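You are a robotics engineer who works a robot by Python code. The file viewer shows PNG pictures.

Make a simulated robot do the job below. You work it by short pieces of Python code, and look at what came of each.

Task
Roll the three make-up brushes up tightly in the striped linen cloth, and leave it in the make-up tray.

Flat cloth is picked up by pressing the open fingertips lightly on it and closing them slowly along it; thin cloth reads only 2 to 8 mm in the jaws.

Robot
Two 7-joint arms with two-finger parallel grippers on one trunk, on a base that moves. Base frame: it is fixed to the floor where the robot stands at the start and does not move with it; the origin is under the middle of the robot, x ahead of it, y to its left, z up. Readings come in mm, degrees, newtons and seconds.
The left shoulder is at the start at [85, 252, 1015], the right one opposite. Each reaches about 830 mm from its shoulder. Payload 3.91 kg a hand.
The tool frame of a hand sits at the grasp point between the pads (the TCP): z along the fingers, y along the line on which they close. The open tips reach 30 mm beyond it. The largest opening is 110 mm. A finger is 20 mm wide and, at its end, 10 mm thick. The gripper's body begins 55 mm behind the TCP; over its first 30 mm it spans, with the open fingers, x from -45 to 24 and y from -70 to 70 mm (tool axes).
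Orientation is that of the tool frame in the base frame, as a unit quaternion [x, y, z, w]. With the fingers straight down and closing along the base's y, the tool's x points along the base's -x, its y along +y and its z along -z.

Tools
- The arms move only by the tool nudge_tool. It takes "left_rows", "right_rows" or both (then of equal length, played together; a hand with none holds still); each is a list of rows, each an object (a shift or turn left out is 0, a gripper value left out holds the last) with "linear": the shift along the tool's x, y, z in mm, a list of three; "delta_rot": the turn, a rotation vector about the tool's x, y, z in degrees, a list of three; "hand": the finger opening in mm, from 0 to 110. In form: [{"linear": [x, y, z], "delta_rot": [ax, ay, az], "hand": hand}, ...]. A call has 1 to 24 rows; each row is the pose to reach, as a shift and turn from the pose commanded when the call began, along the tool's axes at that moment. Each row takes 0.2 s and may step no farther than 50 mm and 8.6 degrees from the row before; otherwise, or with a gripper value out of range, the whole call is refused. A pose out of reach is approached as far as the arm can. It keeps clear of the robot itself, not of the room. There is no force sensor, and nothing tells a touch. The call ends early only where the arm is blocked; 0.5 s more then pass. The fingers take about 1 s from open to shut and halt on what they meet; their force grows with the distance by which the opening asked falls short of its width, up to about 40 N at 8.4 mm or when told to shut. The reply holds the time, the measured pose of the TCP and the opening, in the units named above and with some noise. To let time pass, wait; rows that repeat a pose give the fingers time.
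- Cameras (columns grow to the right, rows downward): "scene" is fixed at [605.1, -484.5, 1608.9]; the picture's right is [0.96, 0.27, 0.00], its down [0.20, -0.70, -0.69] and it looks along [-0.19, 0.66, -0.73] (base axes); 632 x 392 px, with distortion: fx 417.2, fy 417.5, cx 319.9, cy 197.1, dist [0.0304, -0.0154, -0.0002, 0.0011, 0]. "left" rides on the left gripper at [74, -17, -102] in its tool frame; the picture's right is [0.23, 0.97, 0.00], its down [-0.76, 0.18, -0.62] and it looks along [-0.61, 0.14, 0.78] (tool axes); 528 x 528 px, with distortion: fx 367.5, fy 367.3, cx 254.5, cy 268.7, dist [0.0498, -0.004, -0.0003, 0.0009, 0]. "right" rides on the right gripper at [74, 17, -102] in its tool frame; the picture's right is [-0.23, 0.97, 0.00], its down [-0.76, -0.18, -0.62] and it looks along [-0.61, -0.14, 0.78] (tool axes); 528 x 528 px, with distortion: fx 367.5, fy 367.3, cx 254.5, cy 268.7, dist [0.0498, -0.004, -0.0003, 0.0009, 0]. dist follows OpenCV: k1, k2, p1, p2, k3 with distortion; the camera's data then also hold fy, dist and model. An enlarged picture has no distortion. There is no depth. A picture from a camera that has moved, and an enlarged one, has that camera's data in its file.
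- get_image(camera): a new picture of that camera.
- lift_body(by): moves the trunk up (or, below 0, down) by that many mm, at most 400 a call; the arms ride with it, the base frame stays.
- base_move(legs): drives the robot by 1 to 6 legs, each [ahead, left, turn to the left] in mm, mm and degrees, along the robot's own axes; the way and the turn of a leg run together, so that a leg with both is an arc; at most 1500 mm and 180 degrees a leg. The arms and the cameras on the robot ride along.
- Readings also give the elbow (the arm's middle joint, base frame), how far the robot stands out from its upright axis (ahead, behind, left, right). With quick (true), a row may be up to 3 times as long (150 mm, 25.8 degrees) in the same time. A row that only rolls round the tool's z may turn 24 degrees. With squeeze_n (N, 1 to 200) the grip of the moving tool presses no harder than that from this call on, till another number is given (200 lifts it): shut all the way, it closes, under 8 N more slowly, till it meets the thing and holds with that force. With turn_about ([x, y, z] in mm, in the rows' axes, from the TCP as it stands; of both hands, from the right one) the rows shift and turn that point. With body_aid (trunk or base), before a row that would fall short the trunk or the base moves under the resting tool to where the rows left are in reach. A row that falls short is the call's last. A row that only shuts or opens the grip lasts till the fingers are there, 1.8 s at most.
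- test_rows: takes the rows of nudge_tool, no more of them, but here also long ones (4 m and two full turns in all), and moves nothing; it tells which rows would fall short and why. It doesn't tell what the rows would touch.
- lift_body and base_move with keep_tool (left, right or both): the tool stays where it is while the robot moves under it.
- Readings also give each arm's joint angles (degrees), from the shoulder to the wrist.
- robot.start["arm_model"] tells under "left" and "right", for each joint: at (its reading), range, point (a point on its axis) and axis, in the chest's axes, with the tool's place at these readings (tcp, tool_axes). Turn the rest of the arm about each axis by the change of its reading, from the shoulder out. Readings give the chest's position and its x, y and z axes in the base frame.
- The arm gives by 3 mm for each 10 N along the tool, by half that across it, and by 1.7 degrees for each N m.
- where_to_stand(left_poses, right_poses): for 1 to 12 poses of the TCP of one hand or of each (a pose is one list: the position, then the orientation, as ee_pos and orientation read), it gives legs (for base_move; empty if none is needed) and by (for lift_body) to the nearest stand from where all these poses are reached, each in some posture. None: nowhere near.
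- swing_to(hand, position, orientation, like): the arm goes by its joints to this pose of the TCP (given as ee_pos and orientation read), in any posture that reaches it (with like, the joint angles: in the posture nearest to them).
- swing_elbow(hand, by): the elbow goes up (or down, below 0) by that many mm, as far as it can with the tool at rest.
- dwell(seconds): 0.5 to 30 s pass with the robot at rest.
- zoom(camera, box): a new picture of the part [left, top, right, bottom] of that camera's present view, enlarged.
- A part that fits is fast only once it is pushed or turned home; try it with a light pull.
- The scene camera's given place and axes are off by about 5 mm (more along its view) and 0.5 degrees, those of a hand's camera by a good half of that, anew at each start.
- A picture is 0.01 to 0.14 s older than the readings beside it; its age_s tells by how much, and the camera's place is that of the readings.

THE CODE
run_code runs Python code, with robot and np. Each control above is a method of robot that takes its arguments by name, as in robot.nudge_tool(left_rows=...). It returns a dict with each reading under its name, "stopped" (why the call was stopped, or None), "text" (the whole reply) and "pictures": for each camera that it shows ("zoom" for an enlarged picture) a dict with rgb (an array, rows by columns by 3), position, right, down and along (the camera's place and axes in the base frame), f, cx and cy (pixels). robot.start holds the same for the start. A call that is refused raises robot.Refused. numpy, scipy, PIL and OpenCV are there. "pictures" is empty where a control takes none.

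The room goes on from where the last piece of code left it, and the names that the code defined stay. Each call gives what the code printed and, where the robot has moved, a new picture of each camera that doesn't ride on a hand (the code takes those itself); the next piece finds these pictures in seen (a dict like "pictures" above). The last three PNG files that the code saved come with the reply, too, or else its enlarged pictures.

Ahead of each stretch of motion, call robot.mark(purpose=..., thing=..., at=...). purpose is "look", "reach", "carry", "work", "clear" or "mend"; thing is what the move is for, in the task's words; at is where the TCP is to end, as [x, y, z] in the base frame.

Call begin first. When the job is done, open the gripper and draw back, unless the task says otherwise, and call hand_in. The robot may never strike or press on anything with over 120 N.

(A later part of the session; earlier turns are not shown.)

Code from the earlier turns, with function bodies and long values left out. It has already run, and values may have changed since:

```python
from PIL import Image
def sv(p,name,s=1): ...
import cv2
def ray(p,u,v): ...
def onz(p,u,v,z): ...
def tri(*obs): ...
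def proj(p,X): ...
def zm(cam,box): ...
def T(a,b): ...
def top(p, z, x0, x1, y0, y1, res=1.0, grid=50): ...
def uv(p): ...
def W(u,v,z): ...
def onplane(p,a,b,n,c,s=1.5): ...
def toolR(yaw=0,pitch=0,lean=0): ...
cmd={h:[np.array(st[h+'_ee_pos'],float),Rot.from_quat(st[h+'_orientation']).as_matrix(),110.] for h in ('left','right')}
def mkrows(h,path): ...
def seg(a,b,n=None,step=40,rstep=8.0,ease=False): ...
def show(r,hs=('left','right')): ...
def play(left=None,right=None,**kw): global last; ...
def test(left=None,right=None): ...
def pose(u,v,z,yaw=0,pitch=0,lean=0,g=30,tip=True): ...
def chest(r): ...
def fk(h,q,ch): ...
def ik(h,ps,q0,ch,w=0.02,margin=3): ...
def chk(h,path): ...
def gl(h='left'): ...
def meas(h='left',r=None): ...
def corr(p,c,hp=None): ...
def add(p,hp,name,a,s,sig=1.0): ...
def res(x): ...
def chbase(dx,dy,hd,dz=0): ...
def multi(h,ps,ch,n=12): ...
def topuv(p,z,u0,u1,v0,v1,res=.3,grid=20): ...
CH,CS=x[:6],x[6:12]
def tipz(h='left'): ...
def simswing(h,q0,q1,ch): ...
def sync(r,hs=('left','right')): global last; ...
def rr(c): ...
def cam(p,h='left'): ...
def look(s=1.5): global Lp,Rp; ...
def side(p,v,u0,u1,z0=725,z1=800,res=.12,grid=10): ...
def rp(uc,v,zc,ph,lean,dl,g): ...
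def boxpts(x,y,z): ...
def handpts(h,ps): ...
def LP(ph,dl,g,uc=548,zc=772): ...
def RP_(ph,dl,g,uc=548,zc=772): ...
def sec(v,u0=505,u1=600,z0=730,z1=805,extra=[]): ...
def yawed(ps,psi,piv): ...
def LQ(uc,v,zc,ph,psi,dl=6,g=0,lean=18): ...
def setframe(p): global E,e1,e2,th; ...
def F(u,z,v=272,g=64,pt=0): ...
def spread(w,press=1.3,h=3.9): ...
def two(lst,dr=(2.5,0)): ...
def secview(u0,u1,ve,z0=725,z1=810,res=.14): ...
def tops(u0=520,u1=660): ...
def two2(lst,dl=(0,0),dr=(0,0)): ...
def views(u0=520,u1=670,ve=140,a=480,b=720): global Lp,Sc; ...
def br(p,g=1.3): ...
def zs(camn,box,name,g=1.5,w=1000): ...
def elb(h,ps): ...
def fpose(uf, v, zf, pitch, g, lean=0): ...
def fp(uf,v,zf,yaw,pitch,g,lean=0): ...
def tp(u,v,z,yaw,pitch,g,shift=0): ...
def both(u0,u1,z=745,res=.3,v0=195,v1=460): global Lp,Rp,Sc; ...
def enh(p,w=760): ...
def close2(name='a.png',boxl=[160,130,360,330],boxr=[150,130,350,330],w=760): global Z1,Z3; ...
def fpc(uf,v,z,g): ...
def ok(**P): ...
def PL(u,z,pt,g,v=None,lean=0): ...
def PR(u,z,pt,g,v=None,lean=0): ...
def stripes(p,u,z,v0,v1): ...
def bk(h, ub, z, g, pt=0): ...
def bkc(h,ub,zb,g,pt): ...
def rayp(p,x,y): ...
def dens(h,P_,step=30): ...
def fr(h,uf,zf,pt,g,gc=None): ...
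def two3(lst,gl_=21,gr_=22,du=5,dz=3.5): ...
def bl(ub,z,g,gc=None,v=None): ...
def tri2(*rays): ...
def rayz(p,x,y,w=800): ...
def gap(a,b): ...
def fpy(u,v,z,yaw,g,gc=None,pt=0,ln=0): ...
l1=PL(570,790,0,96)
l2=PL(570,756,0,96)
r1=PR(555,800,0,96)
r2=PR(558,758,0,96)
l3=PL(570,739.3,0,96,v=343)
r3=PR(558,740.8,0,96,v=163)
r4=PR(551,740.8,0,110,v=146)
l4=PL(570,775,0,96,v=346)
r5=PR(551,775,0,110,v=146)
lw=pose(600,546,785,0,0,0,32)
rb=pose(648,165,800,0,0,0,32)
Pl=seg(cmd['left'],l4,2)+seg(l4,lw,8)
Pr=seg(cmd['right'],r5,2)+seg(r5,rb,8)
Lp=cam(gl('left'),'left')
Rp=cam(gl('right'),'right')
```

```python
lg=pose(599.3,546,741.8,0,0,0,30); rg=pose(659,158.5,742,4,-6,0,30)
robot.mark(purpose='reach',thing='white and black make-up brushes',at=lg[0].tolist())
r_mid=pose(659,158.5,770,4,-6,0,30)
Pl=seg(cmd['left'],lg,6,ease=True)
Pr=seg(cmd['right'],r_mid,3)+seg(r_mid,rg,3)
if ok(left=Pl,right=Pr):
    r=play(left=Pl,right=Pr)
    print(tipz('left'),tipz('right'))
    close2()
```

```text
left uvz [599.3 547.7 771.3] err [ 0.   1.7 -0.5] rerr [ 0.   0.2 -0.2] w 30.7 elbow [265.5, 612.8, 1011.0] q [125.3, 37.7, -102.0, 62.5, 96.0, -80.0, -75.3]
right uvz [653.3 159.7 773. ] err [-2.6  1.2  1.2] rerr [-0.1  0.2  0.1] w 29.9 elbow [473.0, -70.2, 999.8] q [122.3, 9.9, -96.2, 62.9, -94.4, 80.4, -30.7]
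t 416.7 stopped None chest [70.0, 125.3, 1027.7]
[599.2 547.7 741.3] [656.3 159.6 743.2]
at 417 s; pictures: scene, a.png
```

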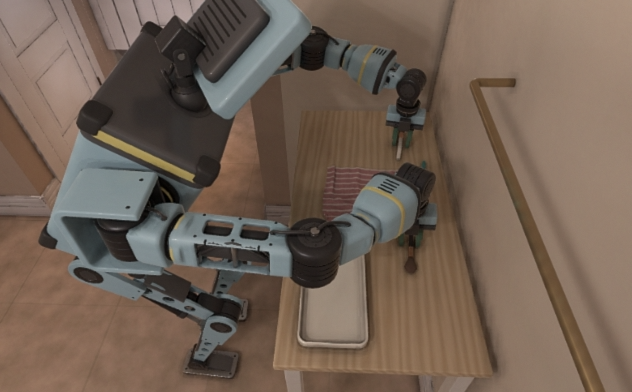

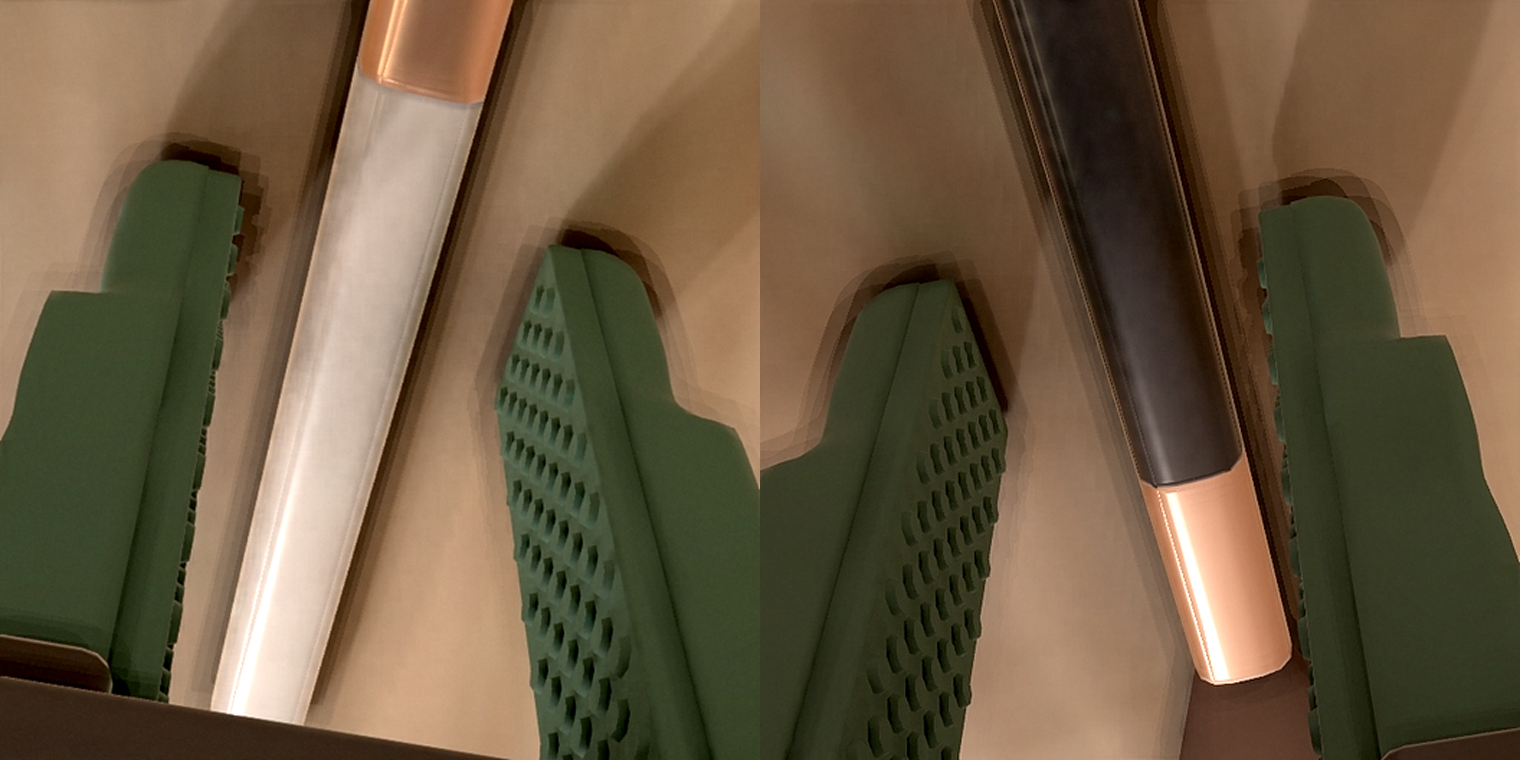

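```python
lg0=[lg[0],lg[1],0]; rg0=[rg[0],rg[1],0]
r=play(left=[lg0],right=[rg0],squeeze_n=18)
lu=pose(599.3,540,775,0,0,0,0); ru=pose(659,152,775,4,-6,0,0)
setframe(-3)
lp=pose(613,234.5,768,0,0,0,0); rw=pose(630,20,790,0,0,0,0)
robot.mark(purpose='carry',thing='white make-up brush',at=pose(613,234.5,743,0,0,0,0)[0].tolist())
Pl=seg(lg0,lu,3)+seg(lu,lp,8,ease=True); Pr=seg(rg0,ru,3)+seg(ru,rw,8,ease=True)
print(gap(lp,rw))
if ok(left=Pl,right=Pr): r=play(left=Pl,right=Pr)
both(540,720,z=740,res=.3,v0=100,v1=370)
print(tipz('left'),tipz('right'))
print(stripes(Lp,590,740,130,330),stripes(Lp,650,740,130,330))
```

```text
left uvz [599.6 548.1 771.3] err [ 0.3  2.1 -0.5] rerr [ 0.   0.2 -0.2] w 11.4 elbow [265.5, 612.8, 1011.0] q [125.3, 37.7, -101.9, 62.4, 95.9, -80.0, -75.4]
right uvz [652.9 158.3 772.1] err [-3.  -0.2  0.3] rerr [ 0.  -0.2 -0.1] w 11.3 elbow [473.8, -71.6, 996.8] q [122.3, 10.2, -96.3, 63.7, -94.8, 80.1, -30.1]
t 418.3 stopped None chest [70.1, 125.3, 1027.7]
79.5
left uvz [614.5 235.9 797.9] err [ 1.5  1.4 -0.1] rerr [-0.2  0.1  0.3] w 11.4 elbow [325.4, 533.6, 1029.8] q [128.0, 20.8, -100.2, 78.5, 95.0, -81.7, -35.1]
right uvz [625.8  20.4 820.8] err [-4.2  0.4  0.8] rerr [-0.2 -0.1 -0.3] w 11.2 elbow [472.8, -144.3, 1023.9] q [126.1, 22.3, -93.3, 78.5, -88.5, 87.6, -31.3]
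t 421.1 stopped None chest [70.0, 125.2, 1028.2]
[614.4 235.8 767.9] [625.9  20.3 790.8]
[134.4, 170.3, 190.4, 214.6, 235.5, 257.4, 279.4] [134.0, 217.4, 240.4, 263.1, 284.8, 305.9]
at 421 s; pictures: scene, a.png, b.png
```

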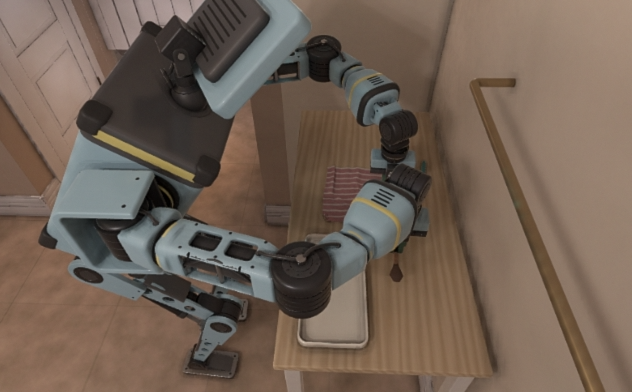

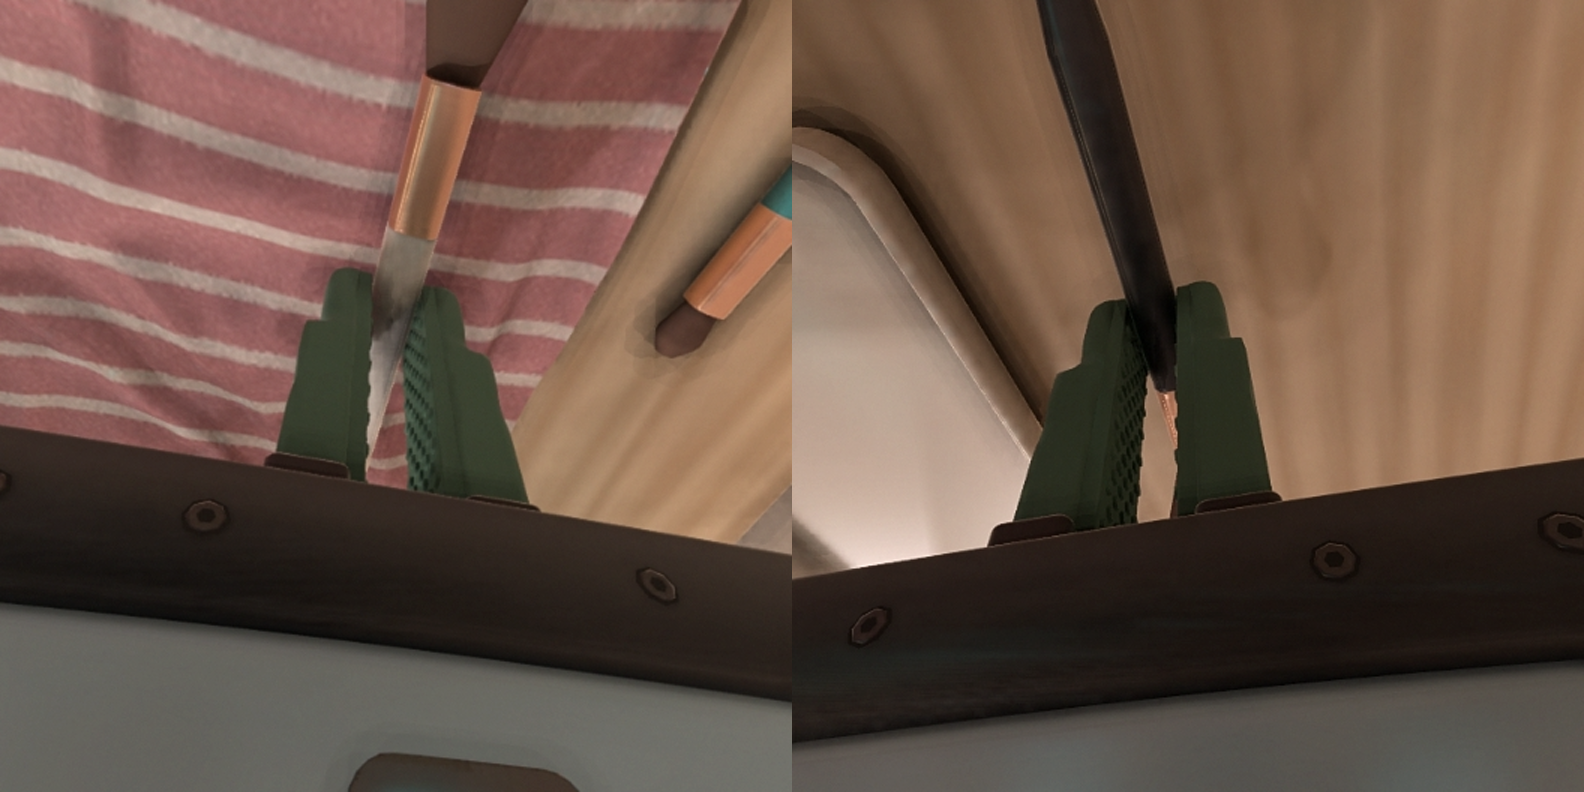

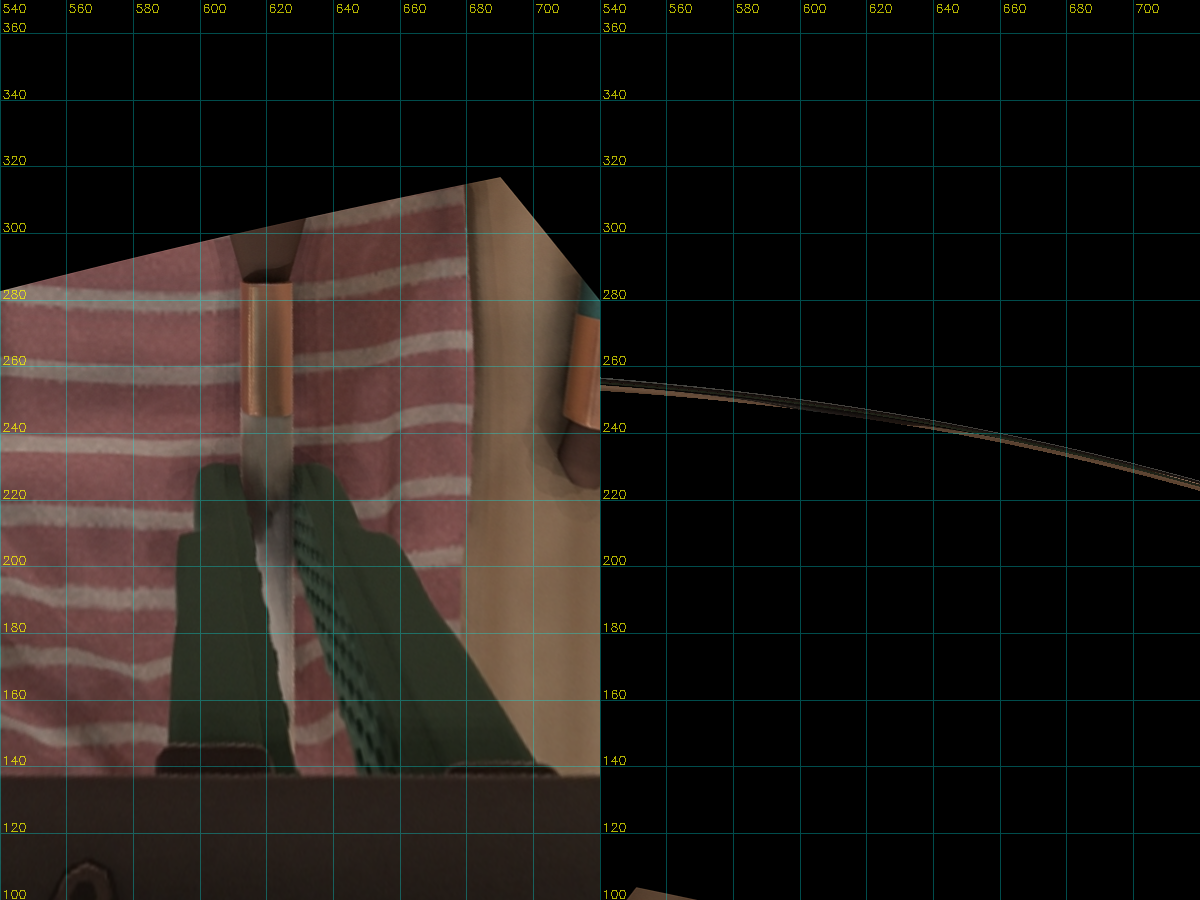

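```python
lq=pose(614,233.2,743.3,0,0,0,0); lq2=[lq[0],lq[1],22]
r=play(left=seg(cmd['left'],lq,4,ease=True)+[lq2])
print(tipz('left'))
lu=pose(614,236,775,0,0,0,26)
setframe(-10)
lt=pose(678,400,780,0,-4,0,30)
setframe(-3)
robot.mark(purpose='reach',thing='teal make-up brush',at=lt[0].tolist())
Pl=seg(lq2,lu,2)+seg(lu,lt,5,ease=True)
if ok(left=Pl): r=play(left=Pl)
Lp=cam(gl('left'),'left')
Image.fromarray(br(Lp)).resize((800,800),Image.BICUBIC).save('a.png')
Image.fromarray(topuv(Lp,750,580,780,140,410,.25,20)).save('b.png')
print(tipz('left'))
```

```text
left uvz [615.3 234.8 772.9] err [ 1.3  1.6 -0.4] rerr [-0.2  0.1  0.3] w 22.2 elbow [327.2, 530.1, 1021.3] q [125.6, 20.0, -101.7, 77.2, 93.7, -79.0, -35.4]
t 427.0 stopped None chest [69.7, 125.3, 1030.7]
[615.2 234.6 742.9]
left uvz [720.2 316.4 809. ] err [ 0.6  1.8 -0.9] rerr [-0.1 -0.  -0.1] w 29.3 elbow [337.2, 502.0, 1020.7] q [126.1, 15.1, -98.7, 45.8, 95.3, -81.2, -69.0]
t 429.1 stopped None chest [69.0, 125.5, 1031.7]
[722.3 316.1 779.1]
at 429 s; pictures: scene, a.png, b.png
```

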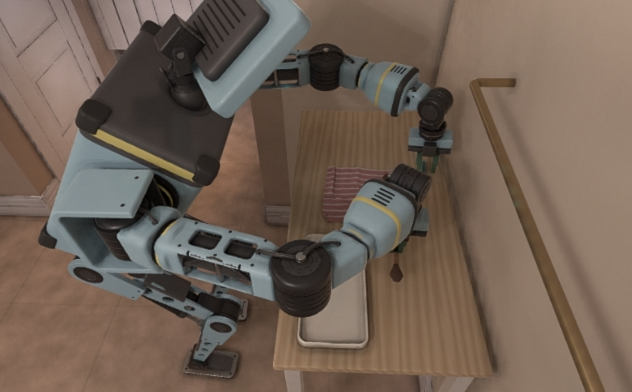

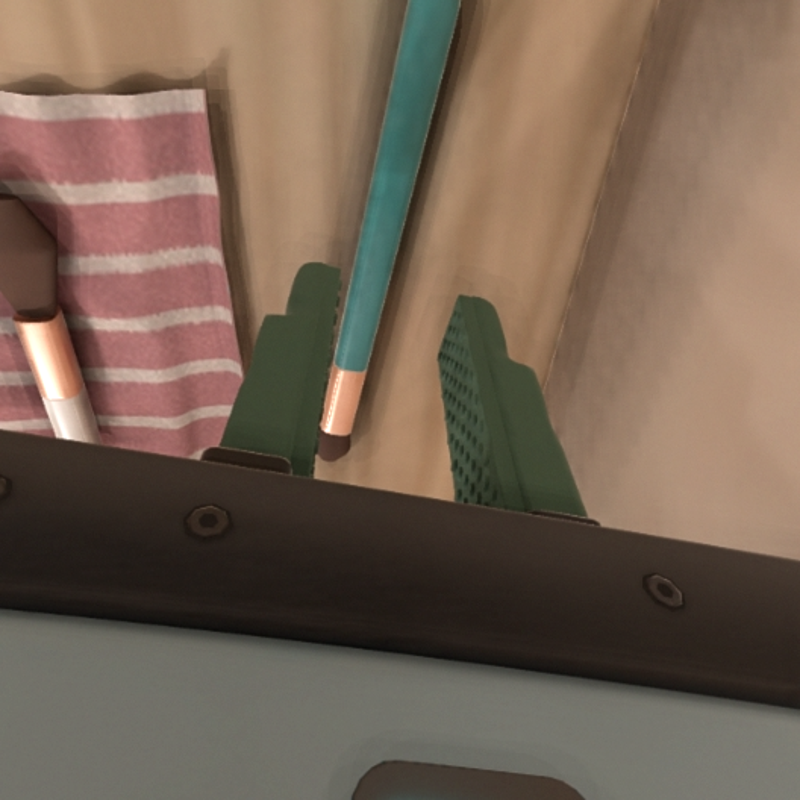

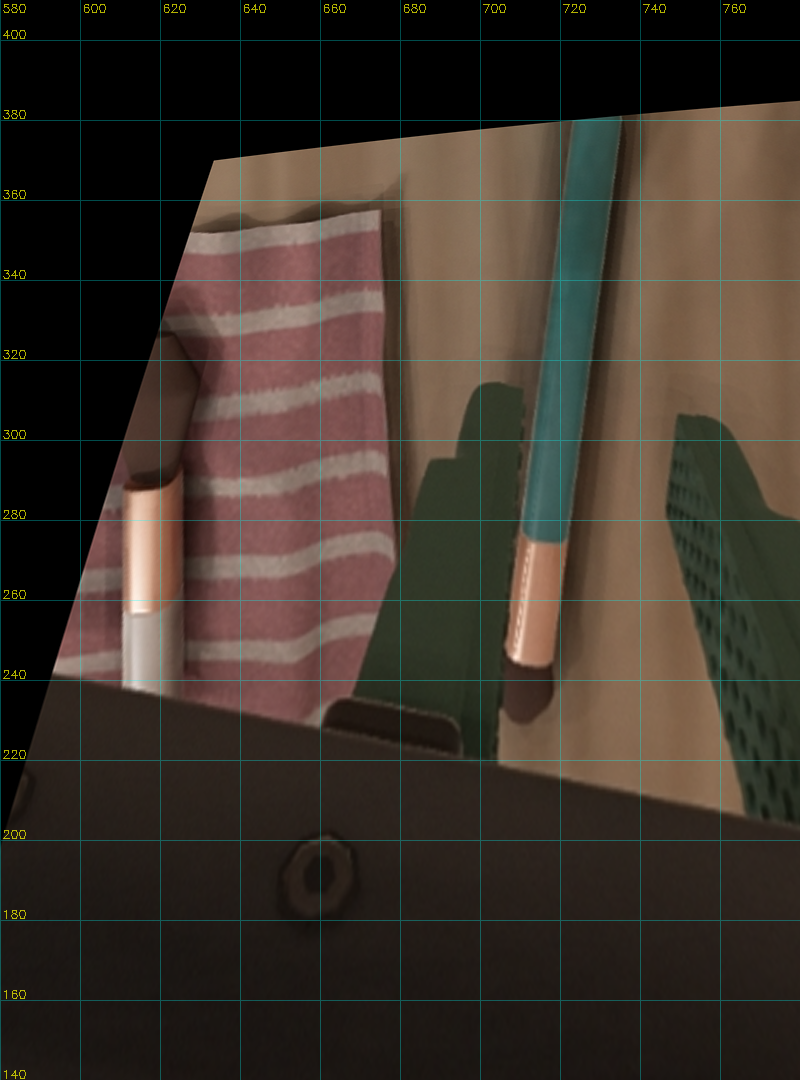

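```python
tg=pose(721,312.3,742,-7,-4,0,28); tg0=[tg[0],tg[1],0]
r=play(left=seg(cmd['left'],tg,4,ease=True)+[tg0],squeeze_n=18)
print(tipz('left'))
if 10<r['left']['gripper_width' ] <13 if False else True: pass
tu=pose(715,310,775,-7,-4,0,0); tp=pose(599.3,245.5,770,2,0,0,0); tq=pose(599.3,245.5,757,2,0,0,0)
robot.mark(purpose='carry',thing='teal make-up brush',at=tq[0].tolist())
Pl=seg(tg0,tu,3)+seg(tu,tp,6,ease=True)+seg(tp,tq,2)
if ok(left=Pl): r=play(left=Pl)
Lp=cam(gl('left'),'left')
Image.fromarray(br(Lp)).resize((900,900),Image.BICUBIC).save('a.png')
print(tipz('left'))
```

```text
left uvz [720.3 314.6 772.4] err [1.3 2.3 0.5] rerr [-0.1 -0.1 -0.1] w 11.3 elbow [342.0, 499.3, 1003.7] q [122.5, 14.2, -98.7, 44.7, 93.2, -78.5, -68.9]
t 431.4 stopped None chest [68.9, 125.5, 1031.7]
[722.4 314.5 742.5]
left uvz [599.2 246.4 786.5] err [-0.1  0.9 -0.5] rerr [-0.1  0.2  0. ] w 11.2 elbow [317.4, 546.9, 1031.5] q [127.5, 23.6, -101.6, 83.2, 94.1, -80.0, -31.4]
t 434.2 stopped None chest [68.9, 125.5, 1031.9]
[599.1 246.4 756.5]
at 434 s; pictures: scene, a.png
```

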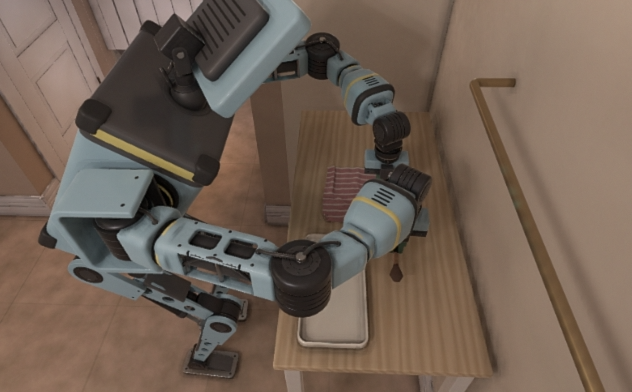

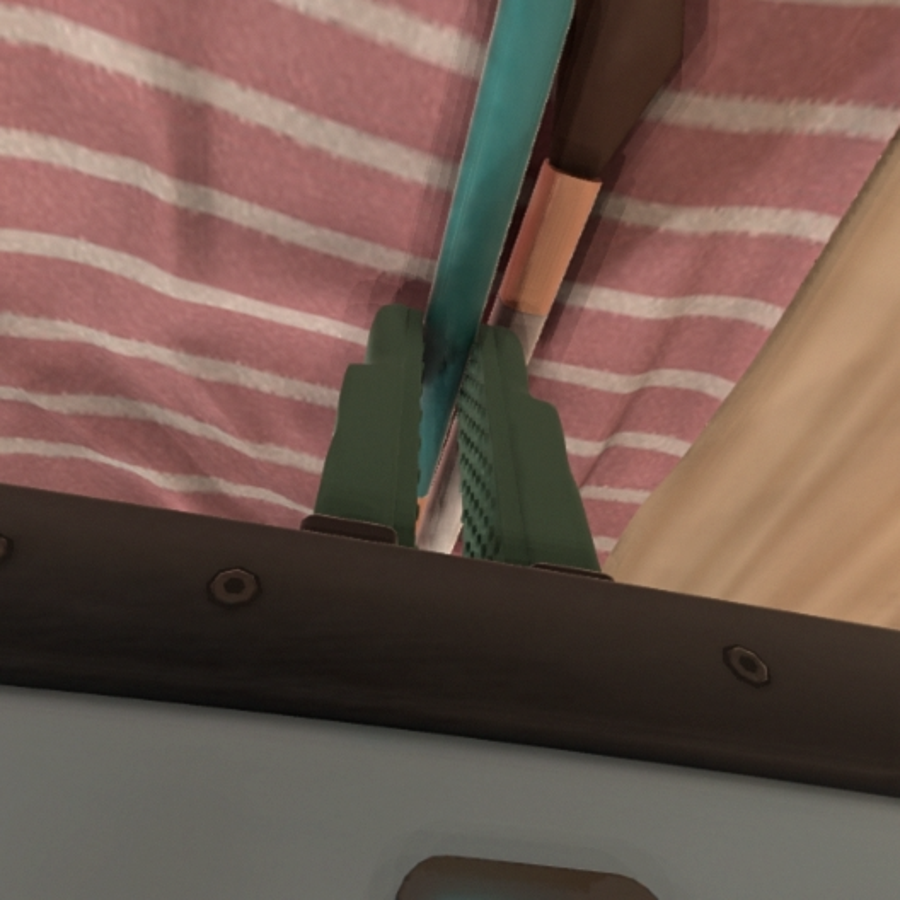

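```python
tr=pose(600.8,246,754.6,2,0,0,0); tr2=[tr[0],tr[1],18]
r=play(left=[tr,tr,tr2])
lu=pose(601,250,790,2,0,0,24); lside=pose(640,410,830,0,0,0,30)
bp=pose(611,241,785,1,0,0,0)
robot.mark(purpose='carry',thing='black make-up brush',at=pose(608,241,756,1,0,0,0)[0].tolist())
Pl=seg(tr2,lu,2)+seg(lu,lside,5)+[lside]*3
Pr=[cmd['right']]*2+seg(cmd['right'],bp,8,ease=True)
print([gap(a,b) for a,b in zip(Pl,Pr)])
if ok(left=Pl,right=Pr): r=play(left=Pl,right=Pr)
both(540,720,z=750,res=.3,v0=100,v1=400)
print(tipz('left'),tipz('right'))
```

```text
left uvz [599.3 247.6 784.7] err [-1.5  1.6  0.1] rerr [-0.1  0.2  0. ] w 18.0 elbow [316.8, 548.1, 1026.1] q [127.2, 23.5, -101.7, 82.7, 93.9, -79.8, -31.8]
t 435.1 stopped None chest [68.9, 125.5, 1031.9]
[np.float64(94.4), np.float64(96.5), np.float64(118.1), np.float64(125.5), np.float64(121.6), np.float64(112.7), np.float64(104.9), np.float64(70.1), np.float64(46.1), np.float64(37.4)]
right hand would fall short: row 10 (row 10: the arm would meet the robot's body; short by 9.0 mm and 0.0 degrees; no clear posture reaches the last pose from here; it does with the base 100.0 mm ahead and 0.0 to the left and the trunk moved by -150.0; with body_aid the robot looks for a place from which the rows are in reach)
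[599.2 247.6 754.7] [625.9  20.7 790.5]
at 435 s; pictures: scene, a.png, b.png
```

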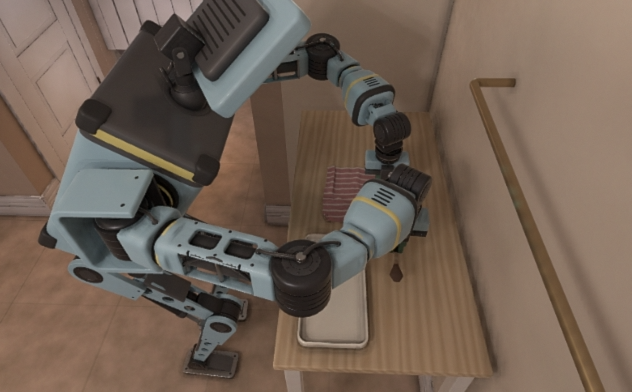

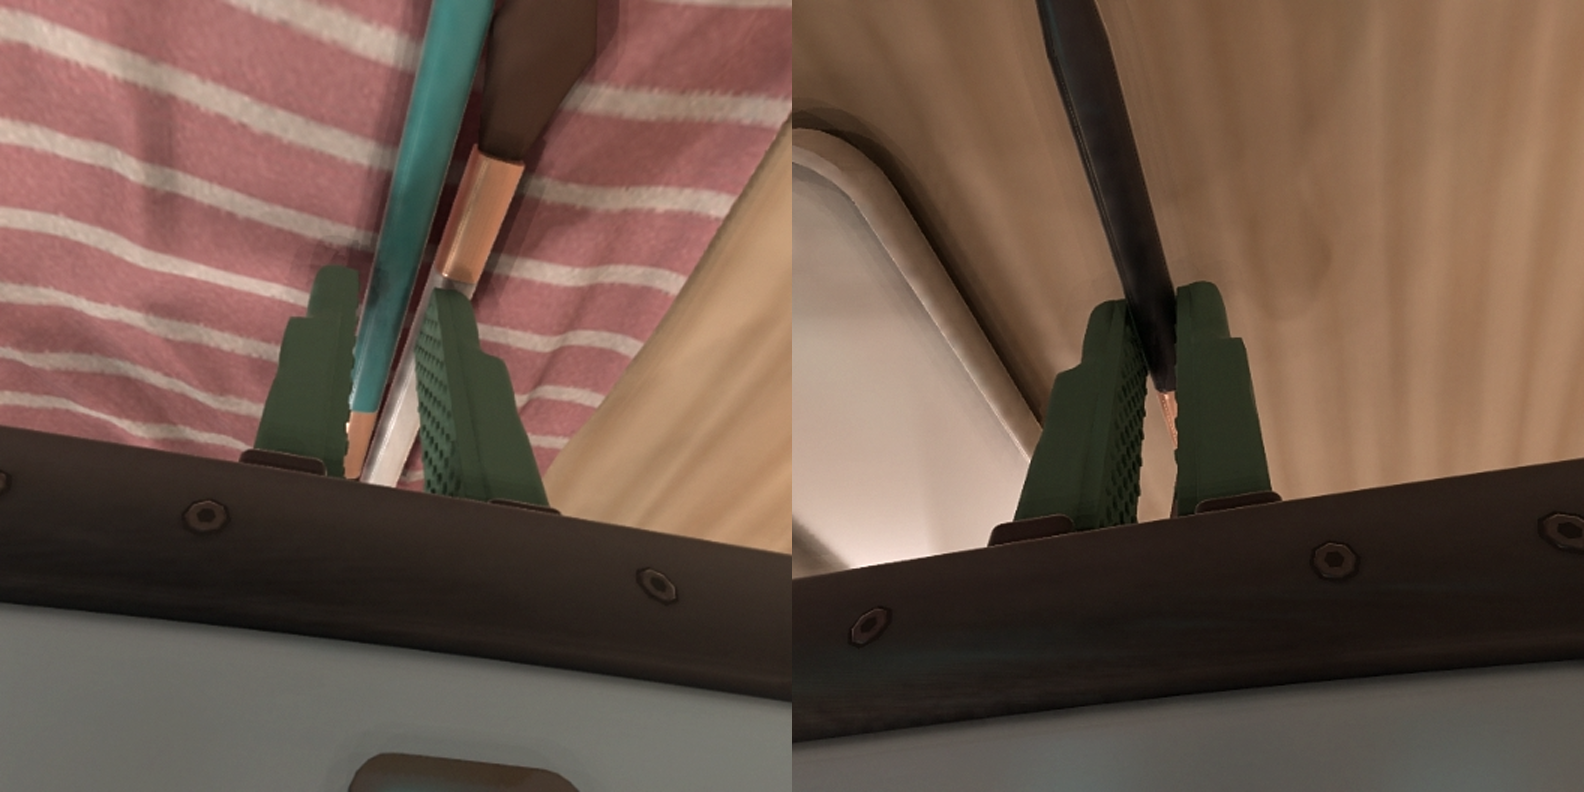

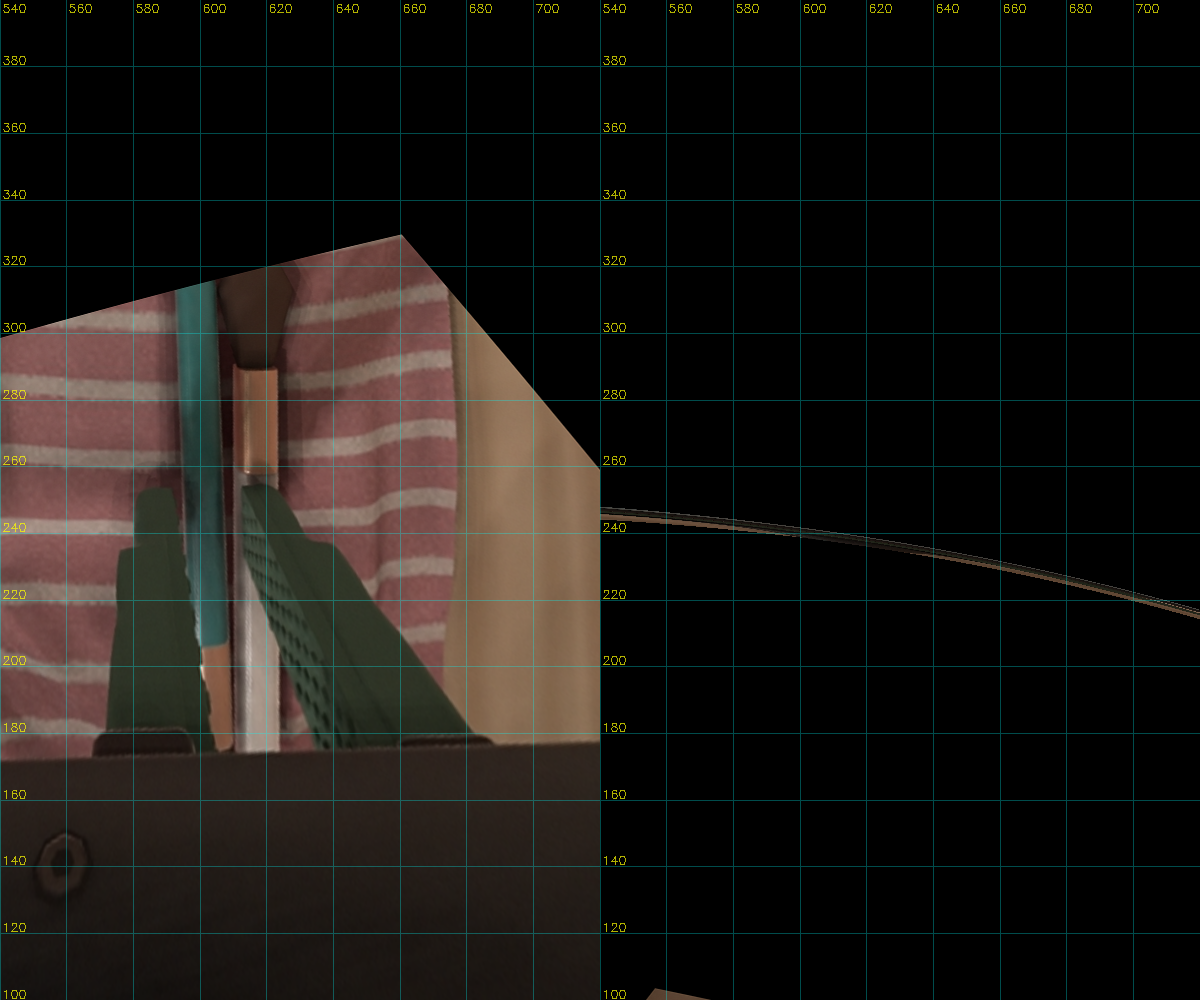

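```python
for pt in (0,-6,-12,6,12):
  for z in (775,757):
    for ls in ((640,410,830),(640,450,830)):
        lside=pose(*ls,0,0,0,30)
        bp=pose(611,241,z,1,pt,0,0)
        Pl=seg(tr2,lu,2)+seg(lu,lside,5)+[lside]*3
        Pr=[cmd['right']]*2+seg(cmd['right'],bp,8,ease=True)
        t=robot.test_rows(left_rows=mkrows('left',Pl),right_rows=mkrows('right',Pr))['text']
        print(pt,z,ls,t[:130])
```

```text
0 775 (640, 410, 830) right hand would fall short: row 10 (row 10: the arm would meet the robot's body; short by 9.0 mm and 0.0 degrees; no clear postur
0 775 (640, 450, 830) right hand would fall short: row 10 (row 10: the arm would meet the robot's body; short by 9.0 mm and 0.0 degrees; no clear postur
0 757 (640, 410, 830) right hand would fall short: row 10 (row 10: the arm would meet the robot's body; short by 8.0 mm and 0.0 degrees; no clear postur
0 757 (640, 450, 830) right hand would fall short: row 10 (row 10: the arm would meet the robot's body; short by 8.0 mm and 0.0 degrees; no clear postur
-6 775 (640, 410, 830) every row is in reach
-6 775 (640, 450, 830) every row is in reach
-6 757 (640, 410, 830) every row is in reach
-6 757 (640, 450, 830) every row is in reach
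-12 775 (640, 410, 830) every row is in reach
-12 775 (640, 450, 830) every row is in reach
-12 757 (640, 410, 830) every row is in reach
-12 757 (640, 450, 830) every row is in reach
6 775 (640, 410, 830) right hand would fall short: row 9, 10 (row 9: the arm would meet the robot's body; short by 17.0 mm and 0.0 degrees; no clear pos
6 775 (640, 450, 830) right hand would fall short: row 9, 10 (row 9: the arm would meet the robot's body; short by 17.0 mm and 0.0 degrees; no clear pos
6 757 (640, 410, 830) right hand would fall short: row 9, 10 (row 9: the arm would meet the robot's body; short by 18.0 mm and 0.0 degrees; no clear pos
6 757 (640, 450, 830) right hand would fall short: row 9, 10 (row 9: the arm would meet the robot's body; short by 18.0 mm and 0.0 degrees; no clear pos
12 775 (640, 410, 830) right hand would fall short: row 8, 9, 10 (row 8: the arm would meet the robot's body; short by 9.0 mm and 0.0 degrees; no clear p
12 775 (640, 450, 830) right hand would fall short: row 8, 9, 10 (row 8: the arm would meet the robot's body; short by 9.0 mm and 0.0 degrees; no clear p
12 757 (640, 410, 830) right hand would fall short: row 8, 9, 10 (row 8: the arm would meet the robot's body; short by 9.0 mm and 0.0 degrees; no clear p
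12 757 (640, 450, 830) right hand would fall short: row 8, 9, 10 (row 8: the arm would meet the robot's body; short by 9.0 mm and 0.0 degrees; no clear p
at 435 s; pictures: scene
```

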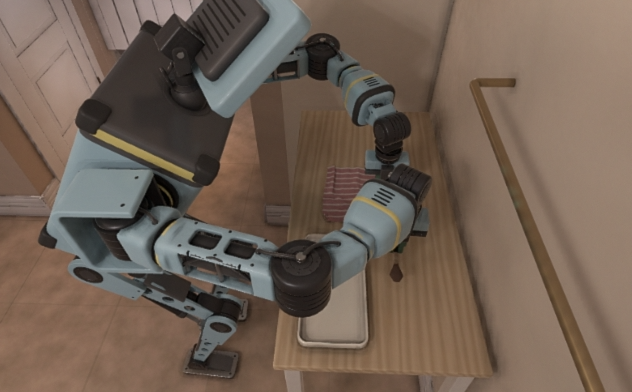

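```python
lside=pose(640,410,820,0,0,0,30)
bp=pose(611,240,772,1,-6,0,0)
Pl=seg(tr2,lu,2)+seg(lu,lside,5)+[lside]*3
Pr=[cmd['right']]*2+seg(cmd['right'],bp,8,ease=True)
if ok(left=Pl,right=Pr): r=play(left=Pl,right=Pr)
both(540,720,z=750,res=.3,v0=100,v1=400)
print(tipz('left'),tipz('right'))
```

```text
left uvz [640.9 413.  849.6] err [ 0.9  3.  -0.4] rerr [ 0.1  0.2 -0.1] w 30.1 elbow [261.1, 611.5, 1053.6] q [132.4, 37.6, -99.7, 73.8, 97.3, -87.2, -57.0]
right uvz [604.3 241.5 801.1] err [-3.5  1.5 -0.7] rerr [ 0.   0.1 -0.2] w 11.2 elbow [427.2, 52.5, 1010.7] q [123.7, -12.3, -94.7, 51.0, -93.3, 83.3, -24.6]
t 437.5 stopped None chest [68.9, 125.5, 1031.9]
[640.7 413.  819.6] [607.4 241.5 771.3]
at 438 s; pictures: scene, a.png, b.png
```

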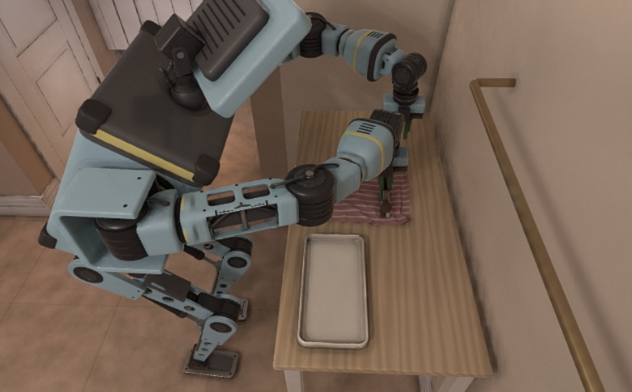

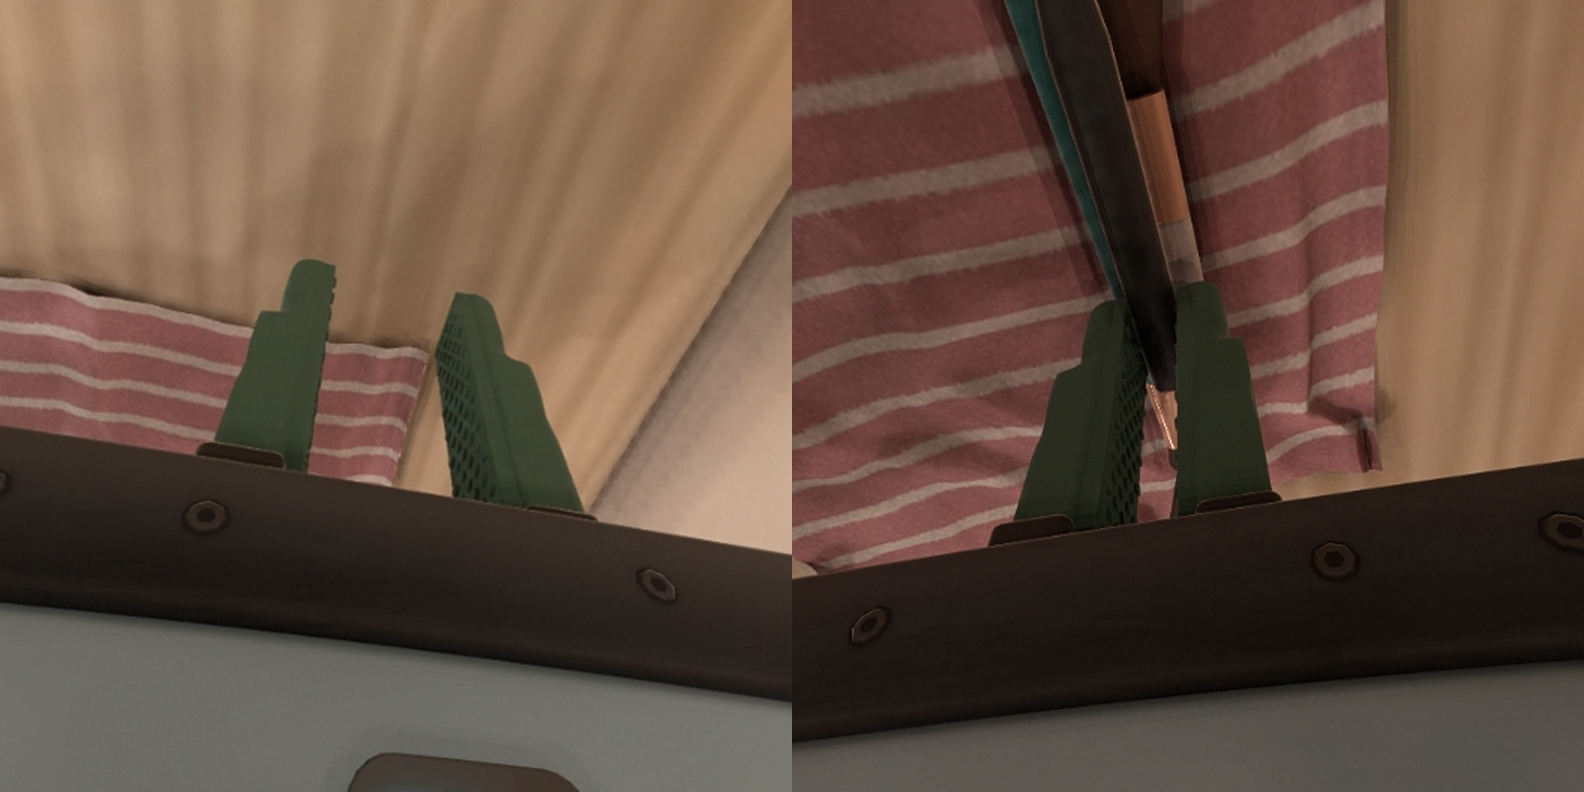

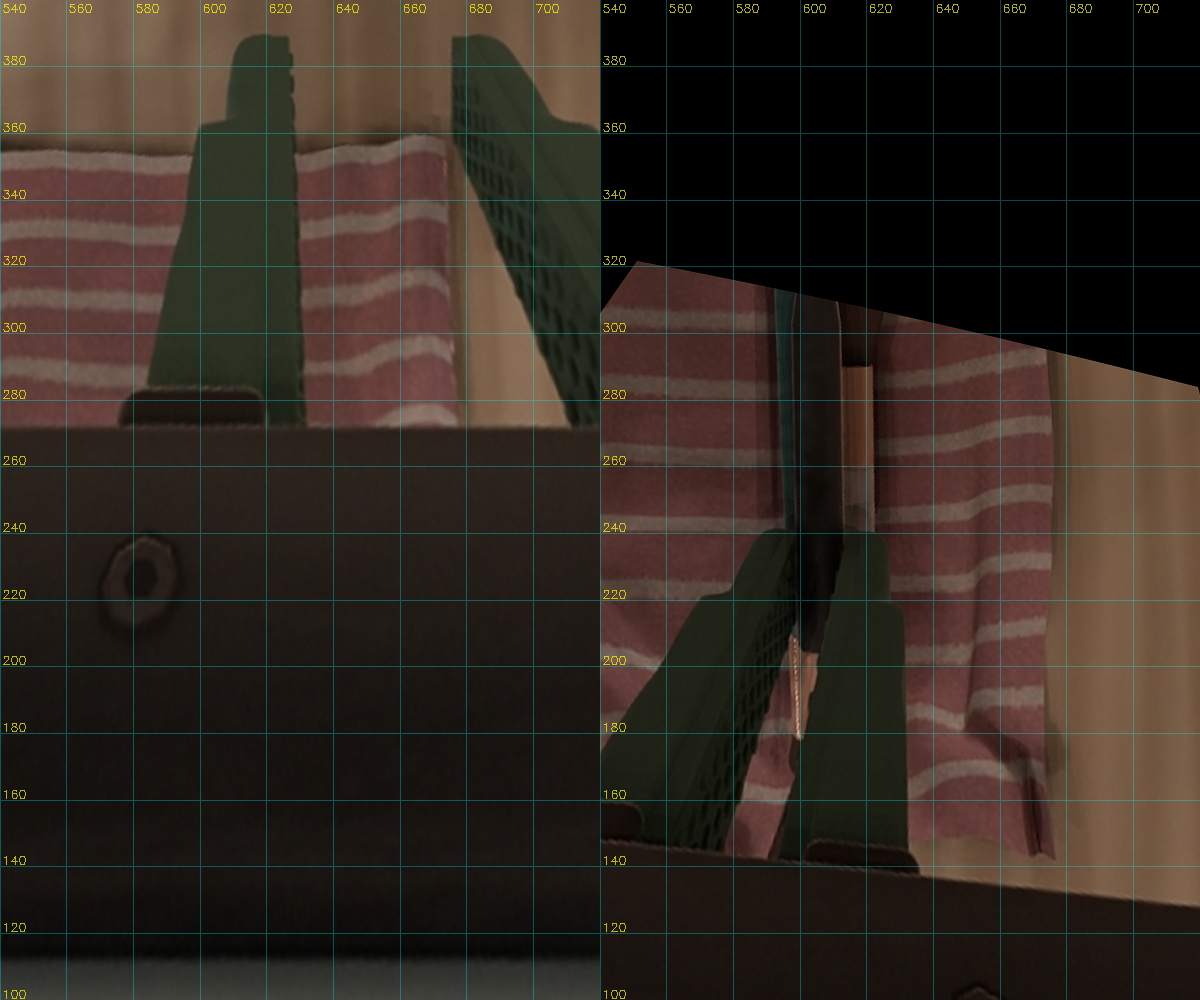

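```python
bq=pose(611.8,239,757.5,1,-6,0,0)
r=play(right=seg(cmd['right'],bq,3,ease=True))
print(tipz('right'))
p=corr(zm('scene',[355,175,420,230]),CS)
im=Image.fromarray(br(p,1.6)); im.resize((1100,int(1100*im.height/im.width)),Image.LANCZOS).save('a.png')
close2('b.png')
```

```text
right uvz [606.1 240.2 785.8] err [-2.5  1.2 -1.5] rerr [ 0.3  0.2 -0.1] w 11.2 elbow [427.3, 50.7, 1001.1] q [122.3, -12.3, -95.5, 50.6, -94.0, 82.0, -24.9]
t 438.5 stopped None chest [68.9, 125.5, 1031.9]
[609.1 240.3 756. ]
at 438 s; pictures: scene, a.png, b.png
```

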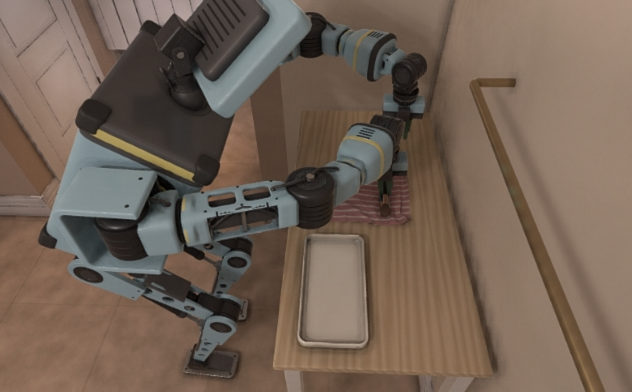

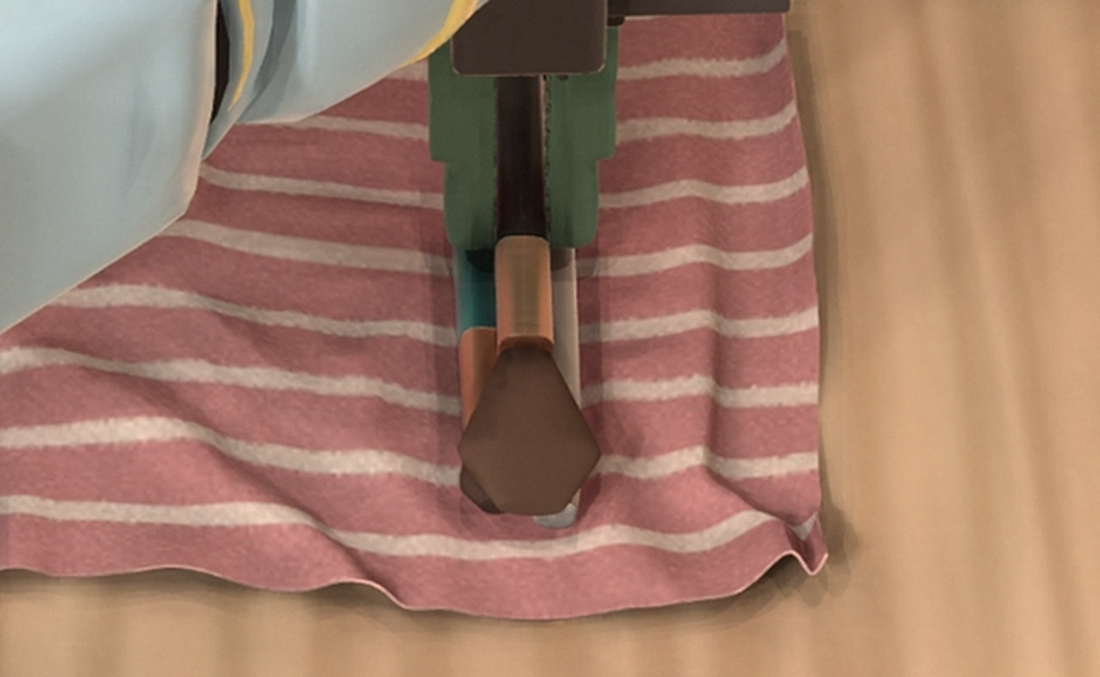

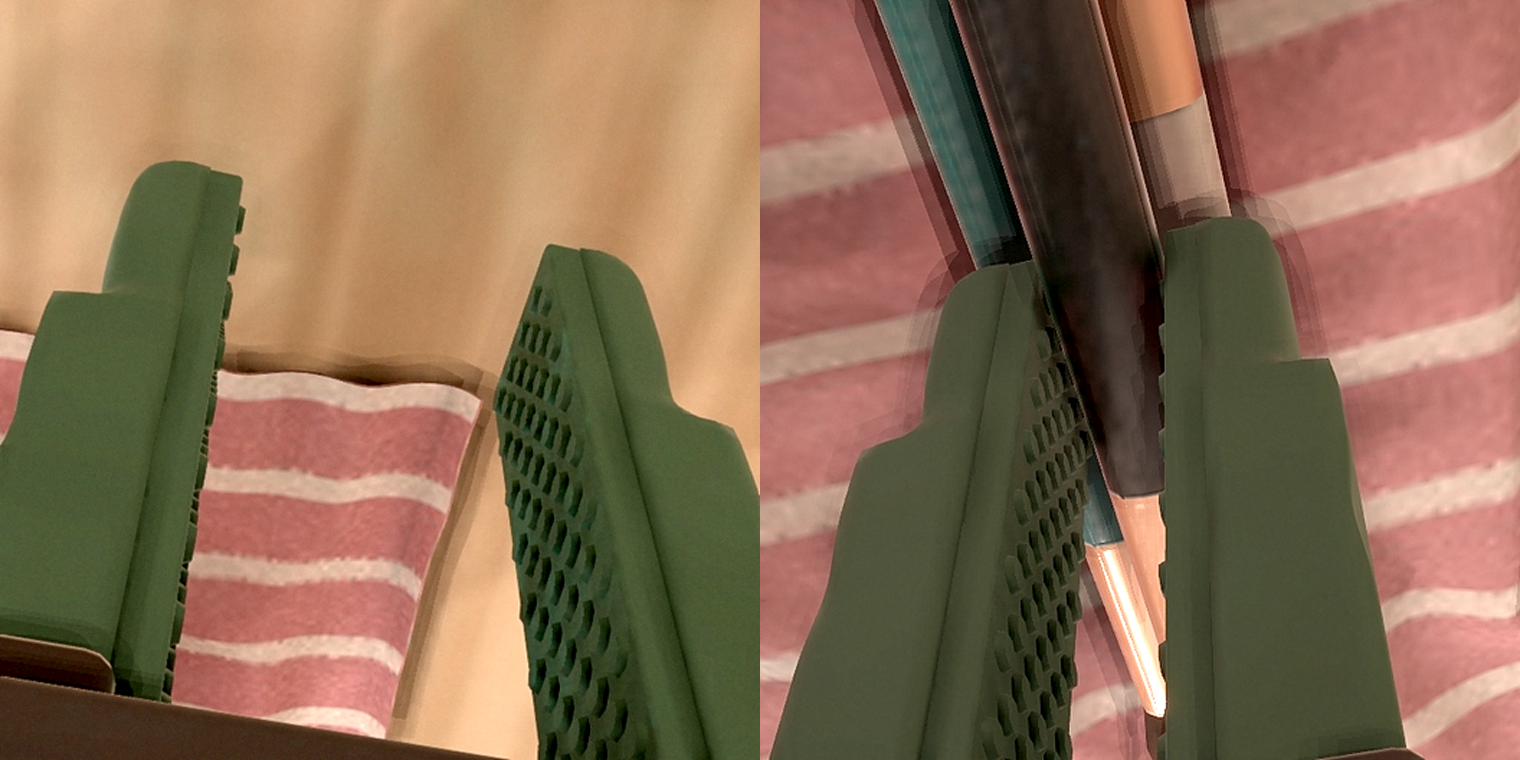

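```python
def onz(p,px,py,z,w=None):
    s=1 if w is None else p['rgb'].shape[1]/w
    d=p['along']+p['right']*((px*s-p['cx'])/p['f'])+p['down']*((py*s-p['cy'])/p['f'])
    t=(z-p['position'][2])/d[2]; return uv(p['position']+t*d)
print('black end',onz(p,530,513,757,1100),'white tip',onz(p,555,527,742,1100),'teal',onz(p,490,513,745,1100),'edge',onz(p,530,617,740,1100),'ferr',onz(p,522,237,763,1100))
Rp=cam(gl('right'),'right')
Image.fromarray(br(Rp,1.8)).resize((900,900),Image.BICUBIC).save('a.png')
```

```text
black end [611.1 154.7 757. ] white tip [618.3 164.2 742. ] teal [603.8 164.4 745. ] edge [612.7 139.7 740. ] ferr [609.8 231.8 763. ]
at 438 s; pictures: a.png
```

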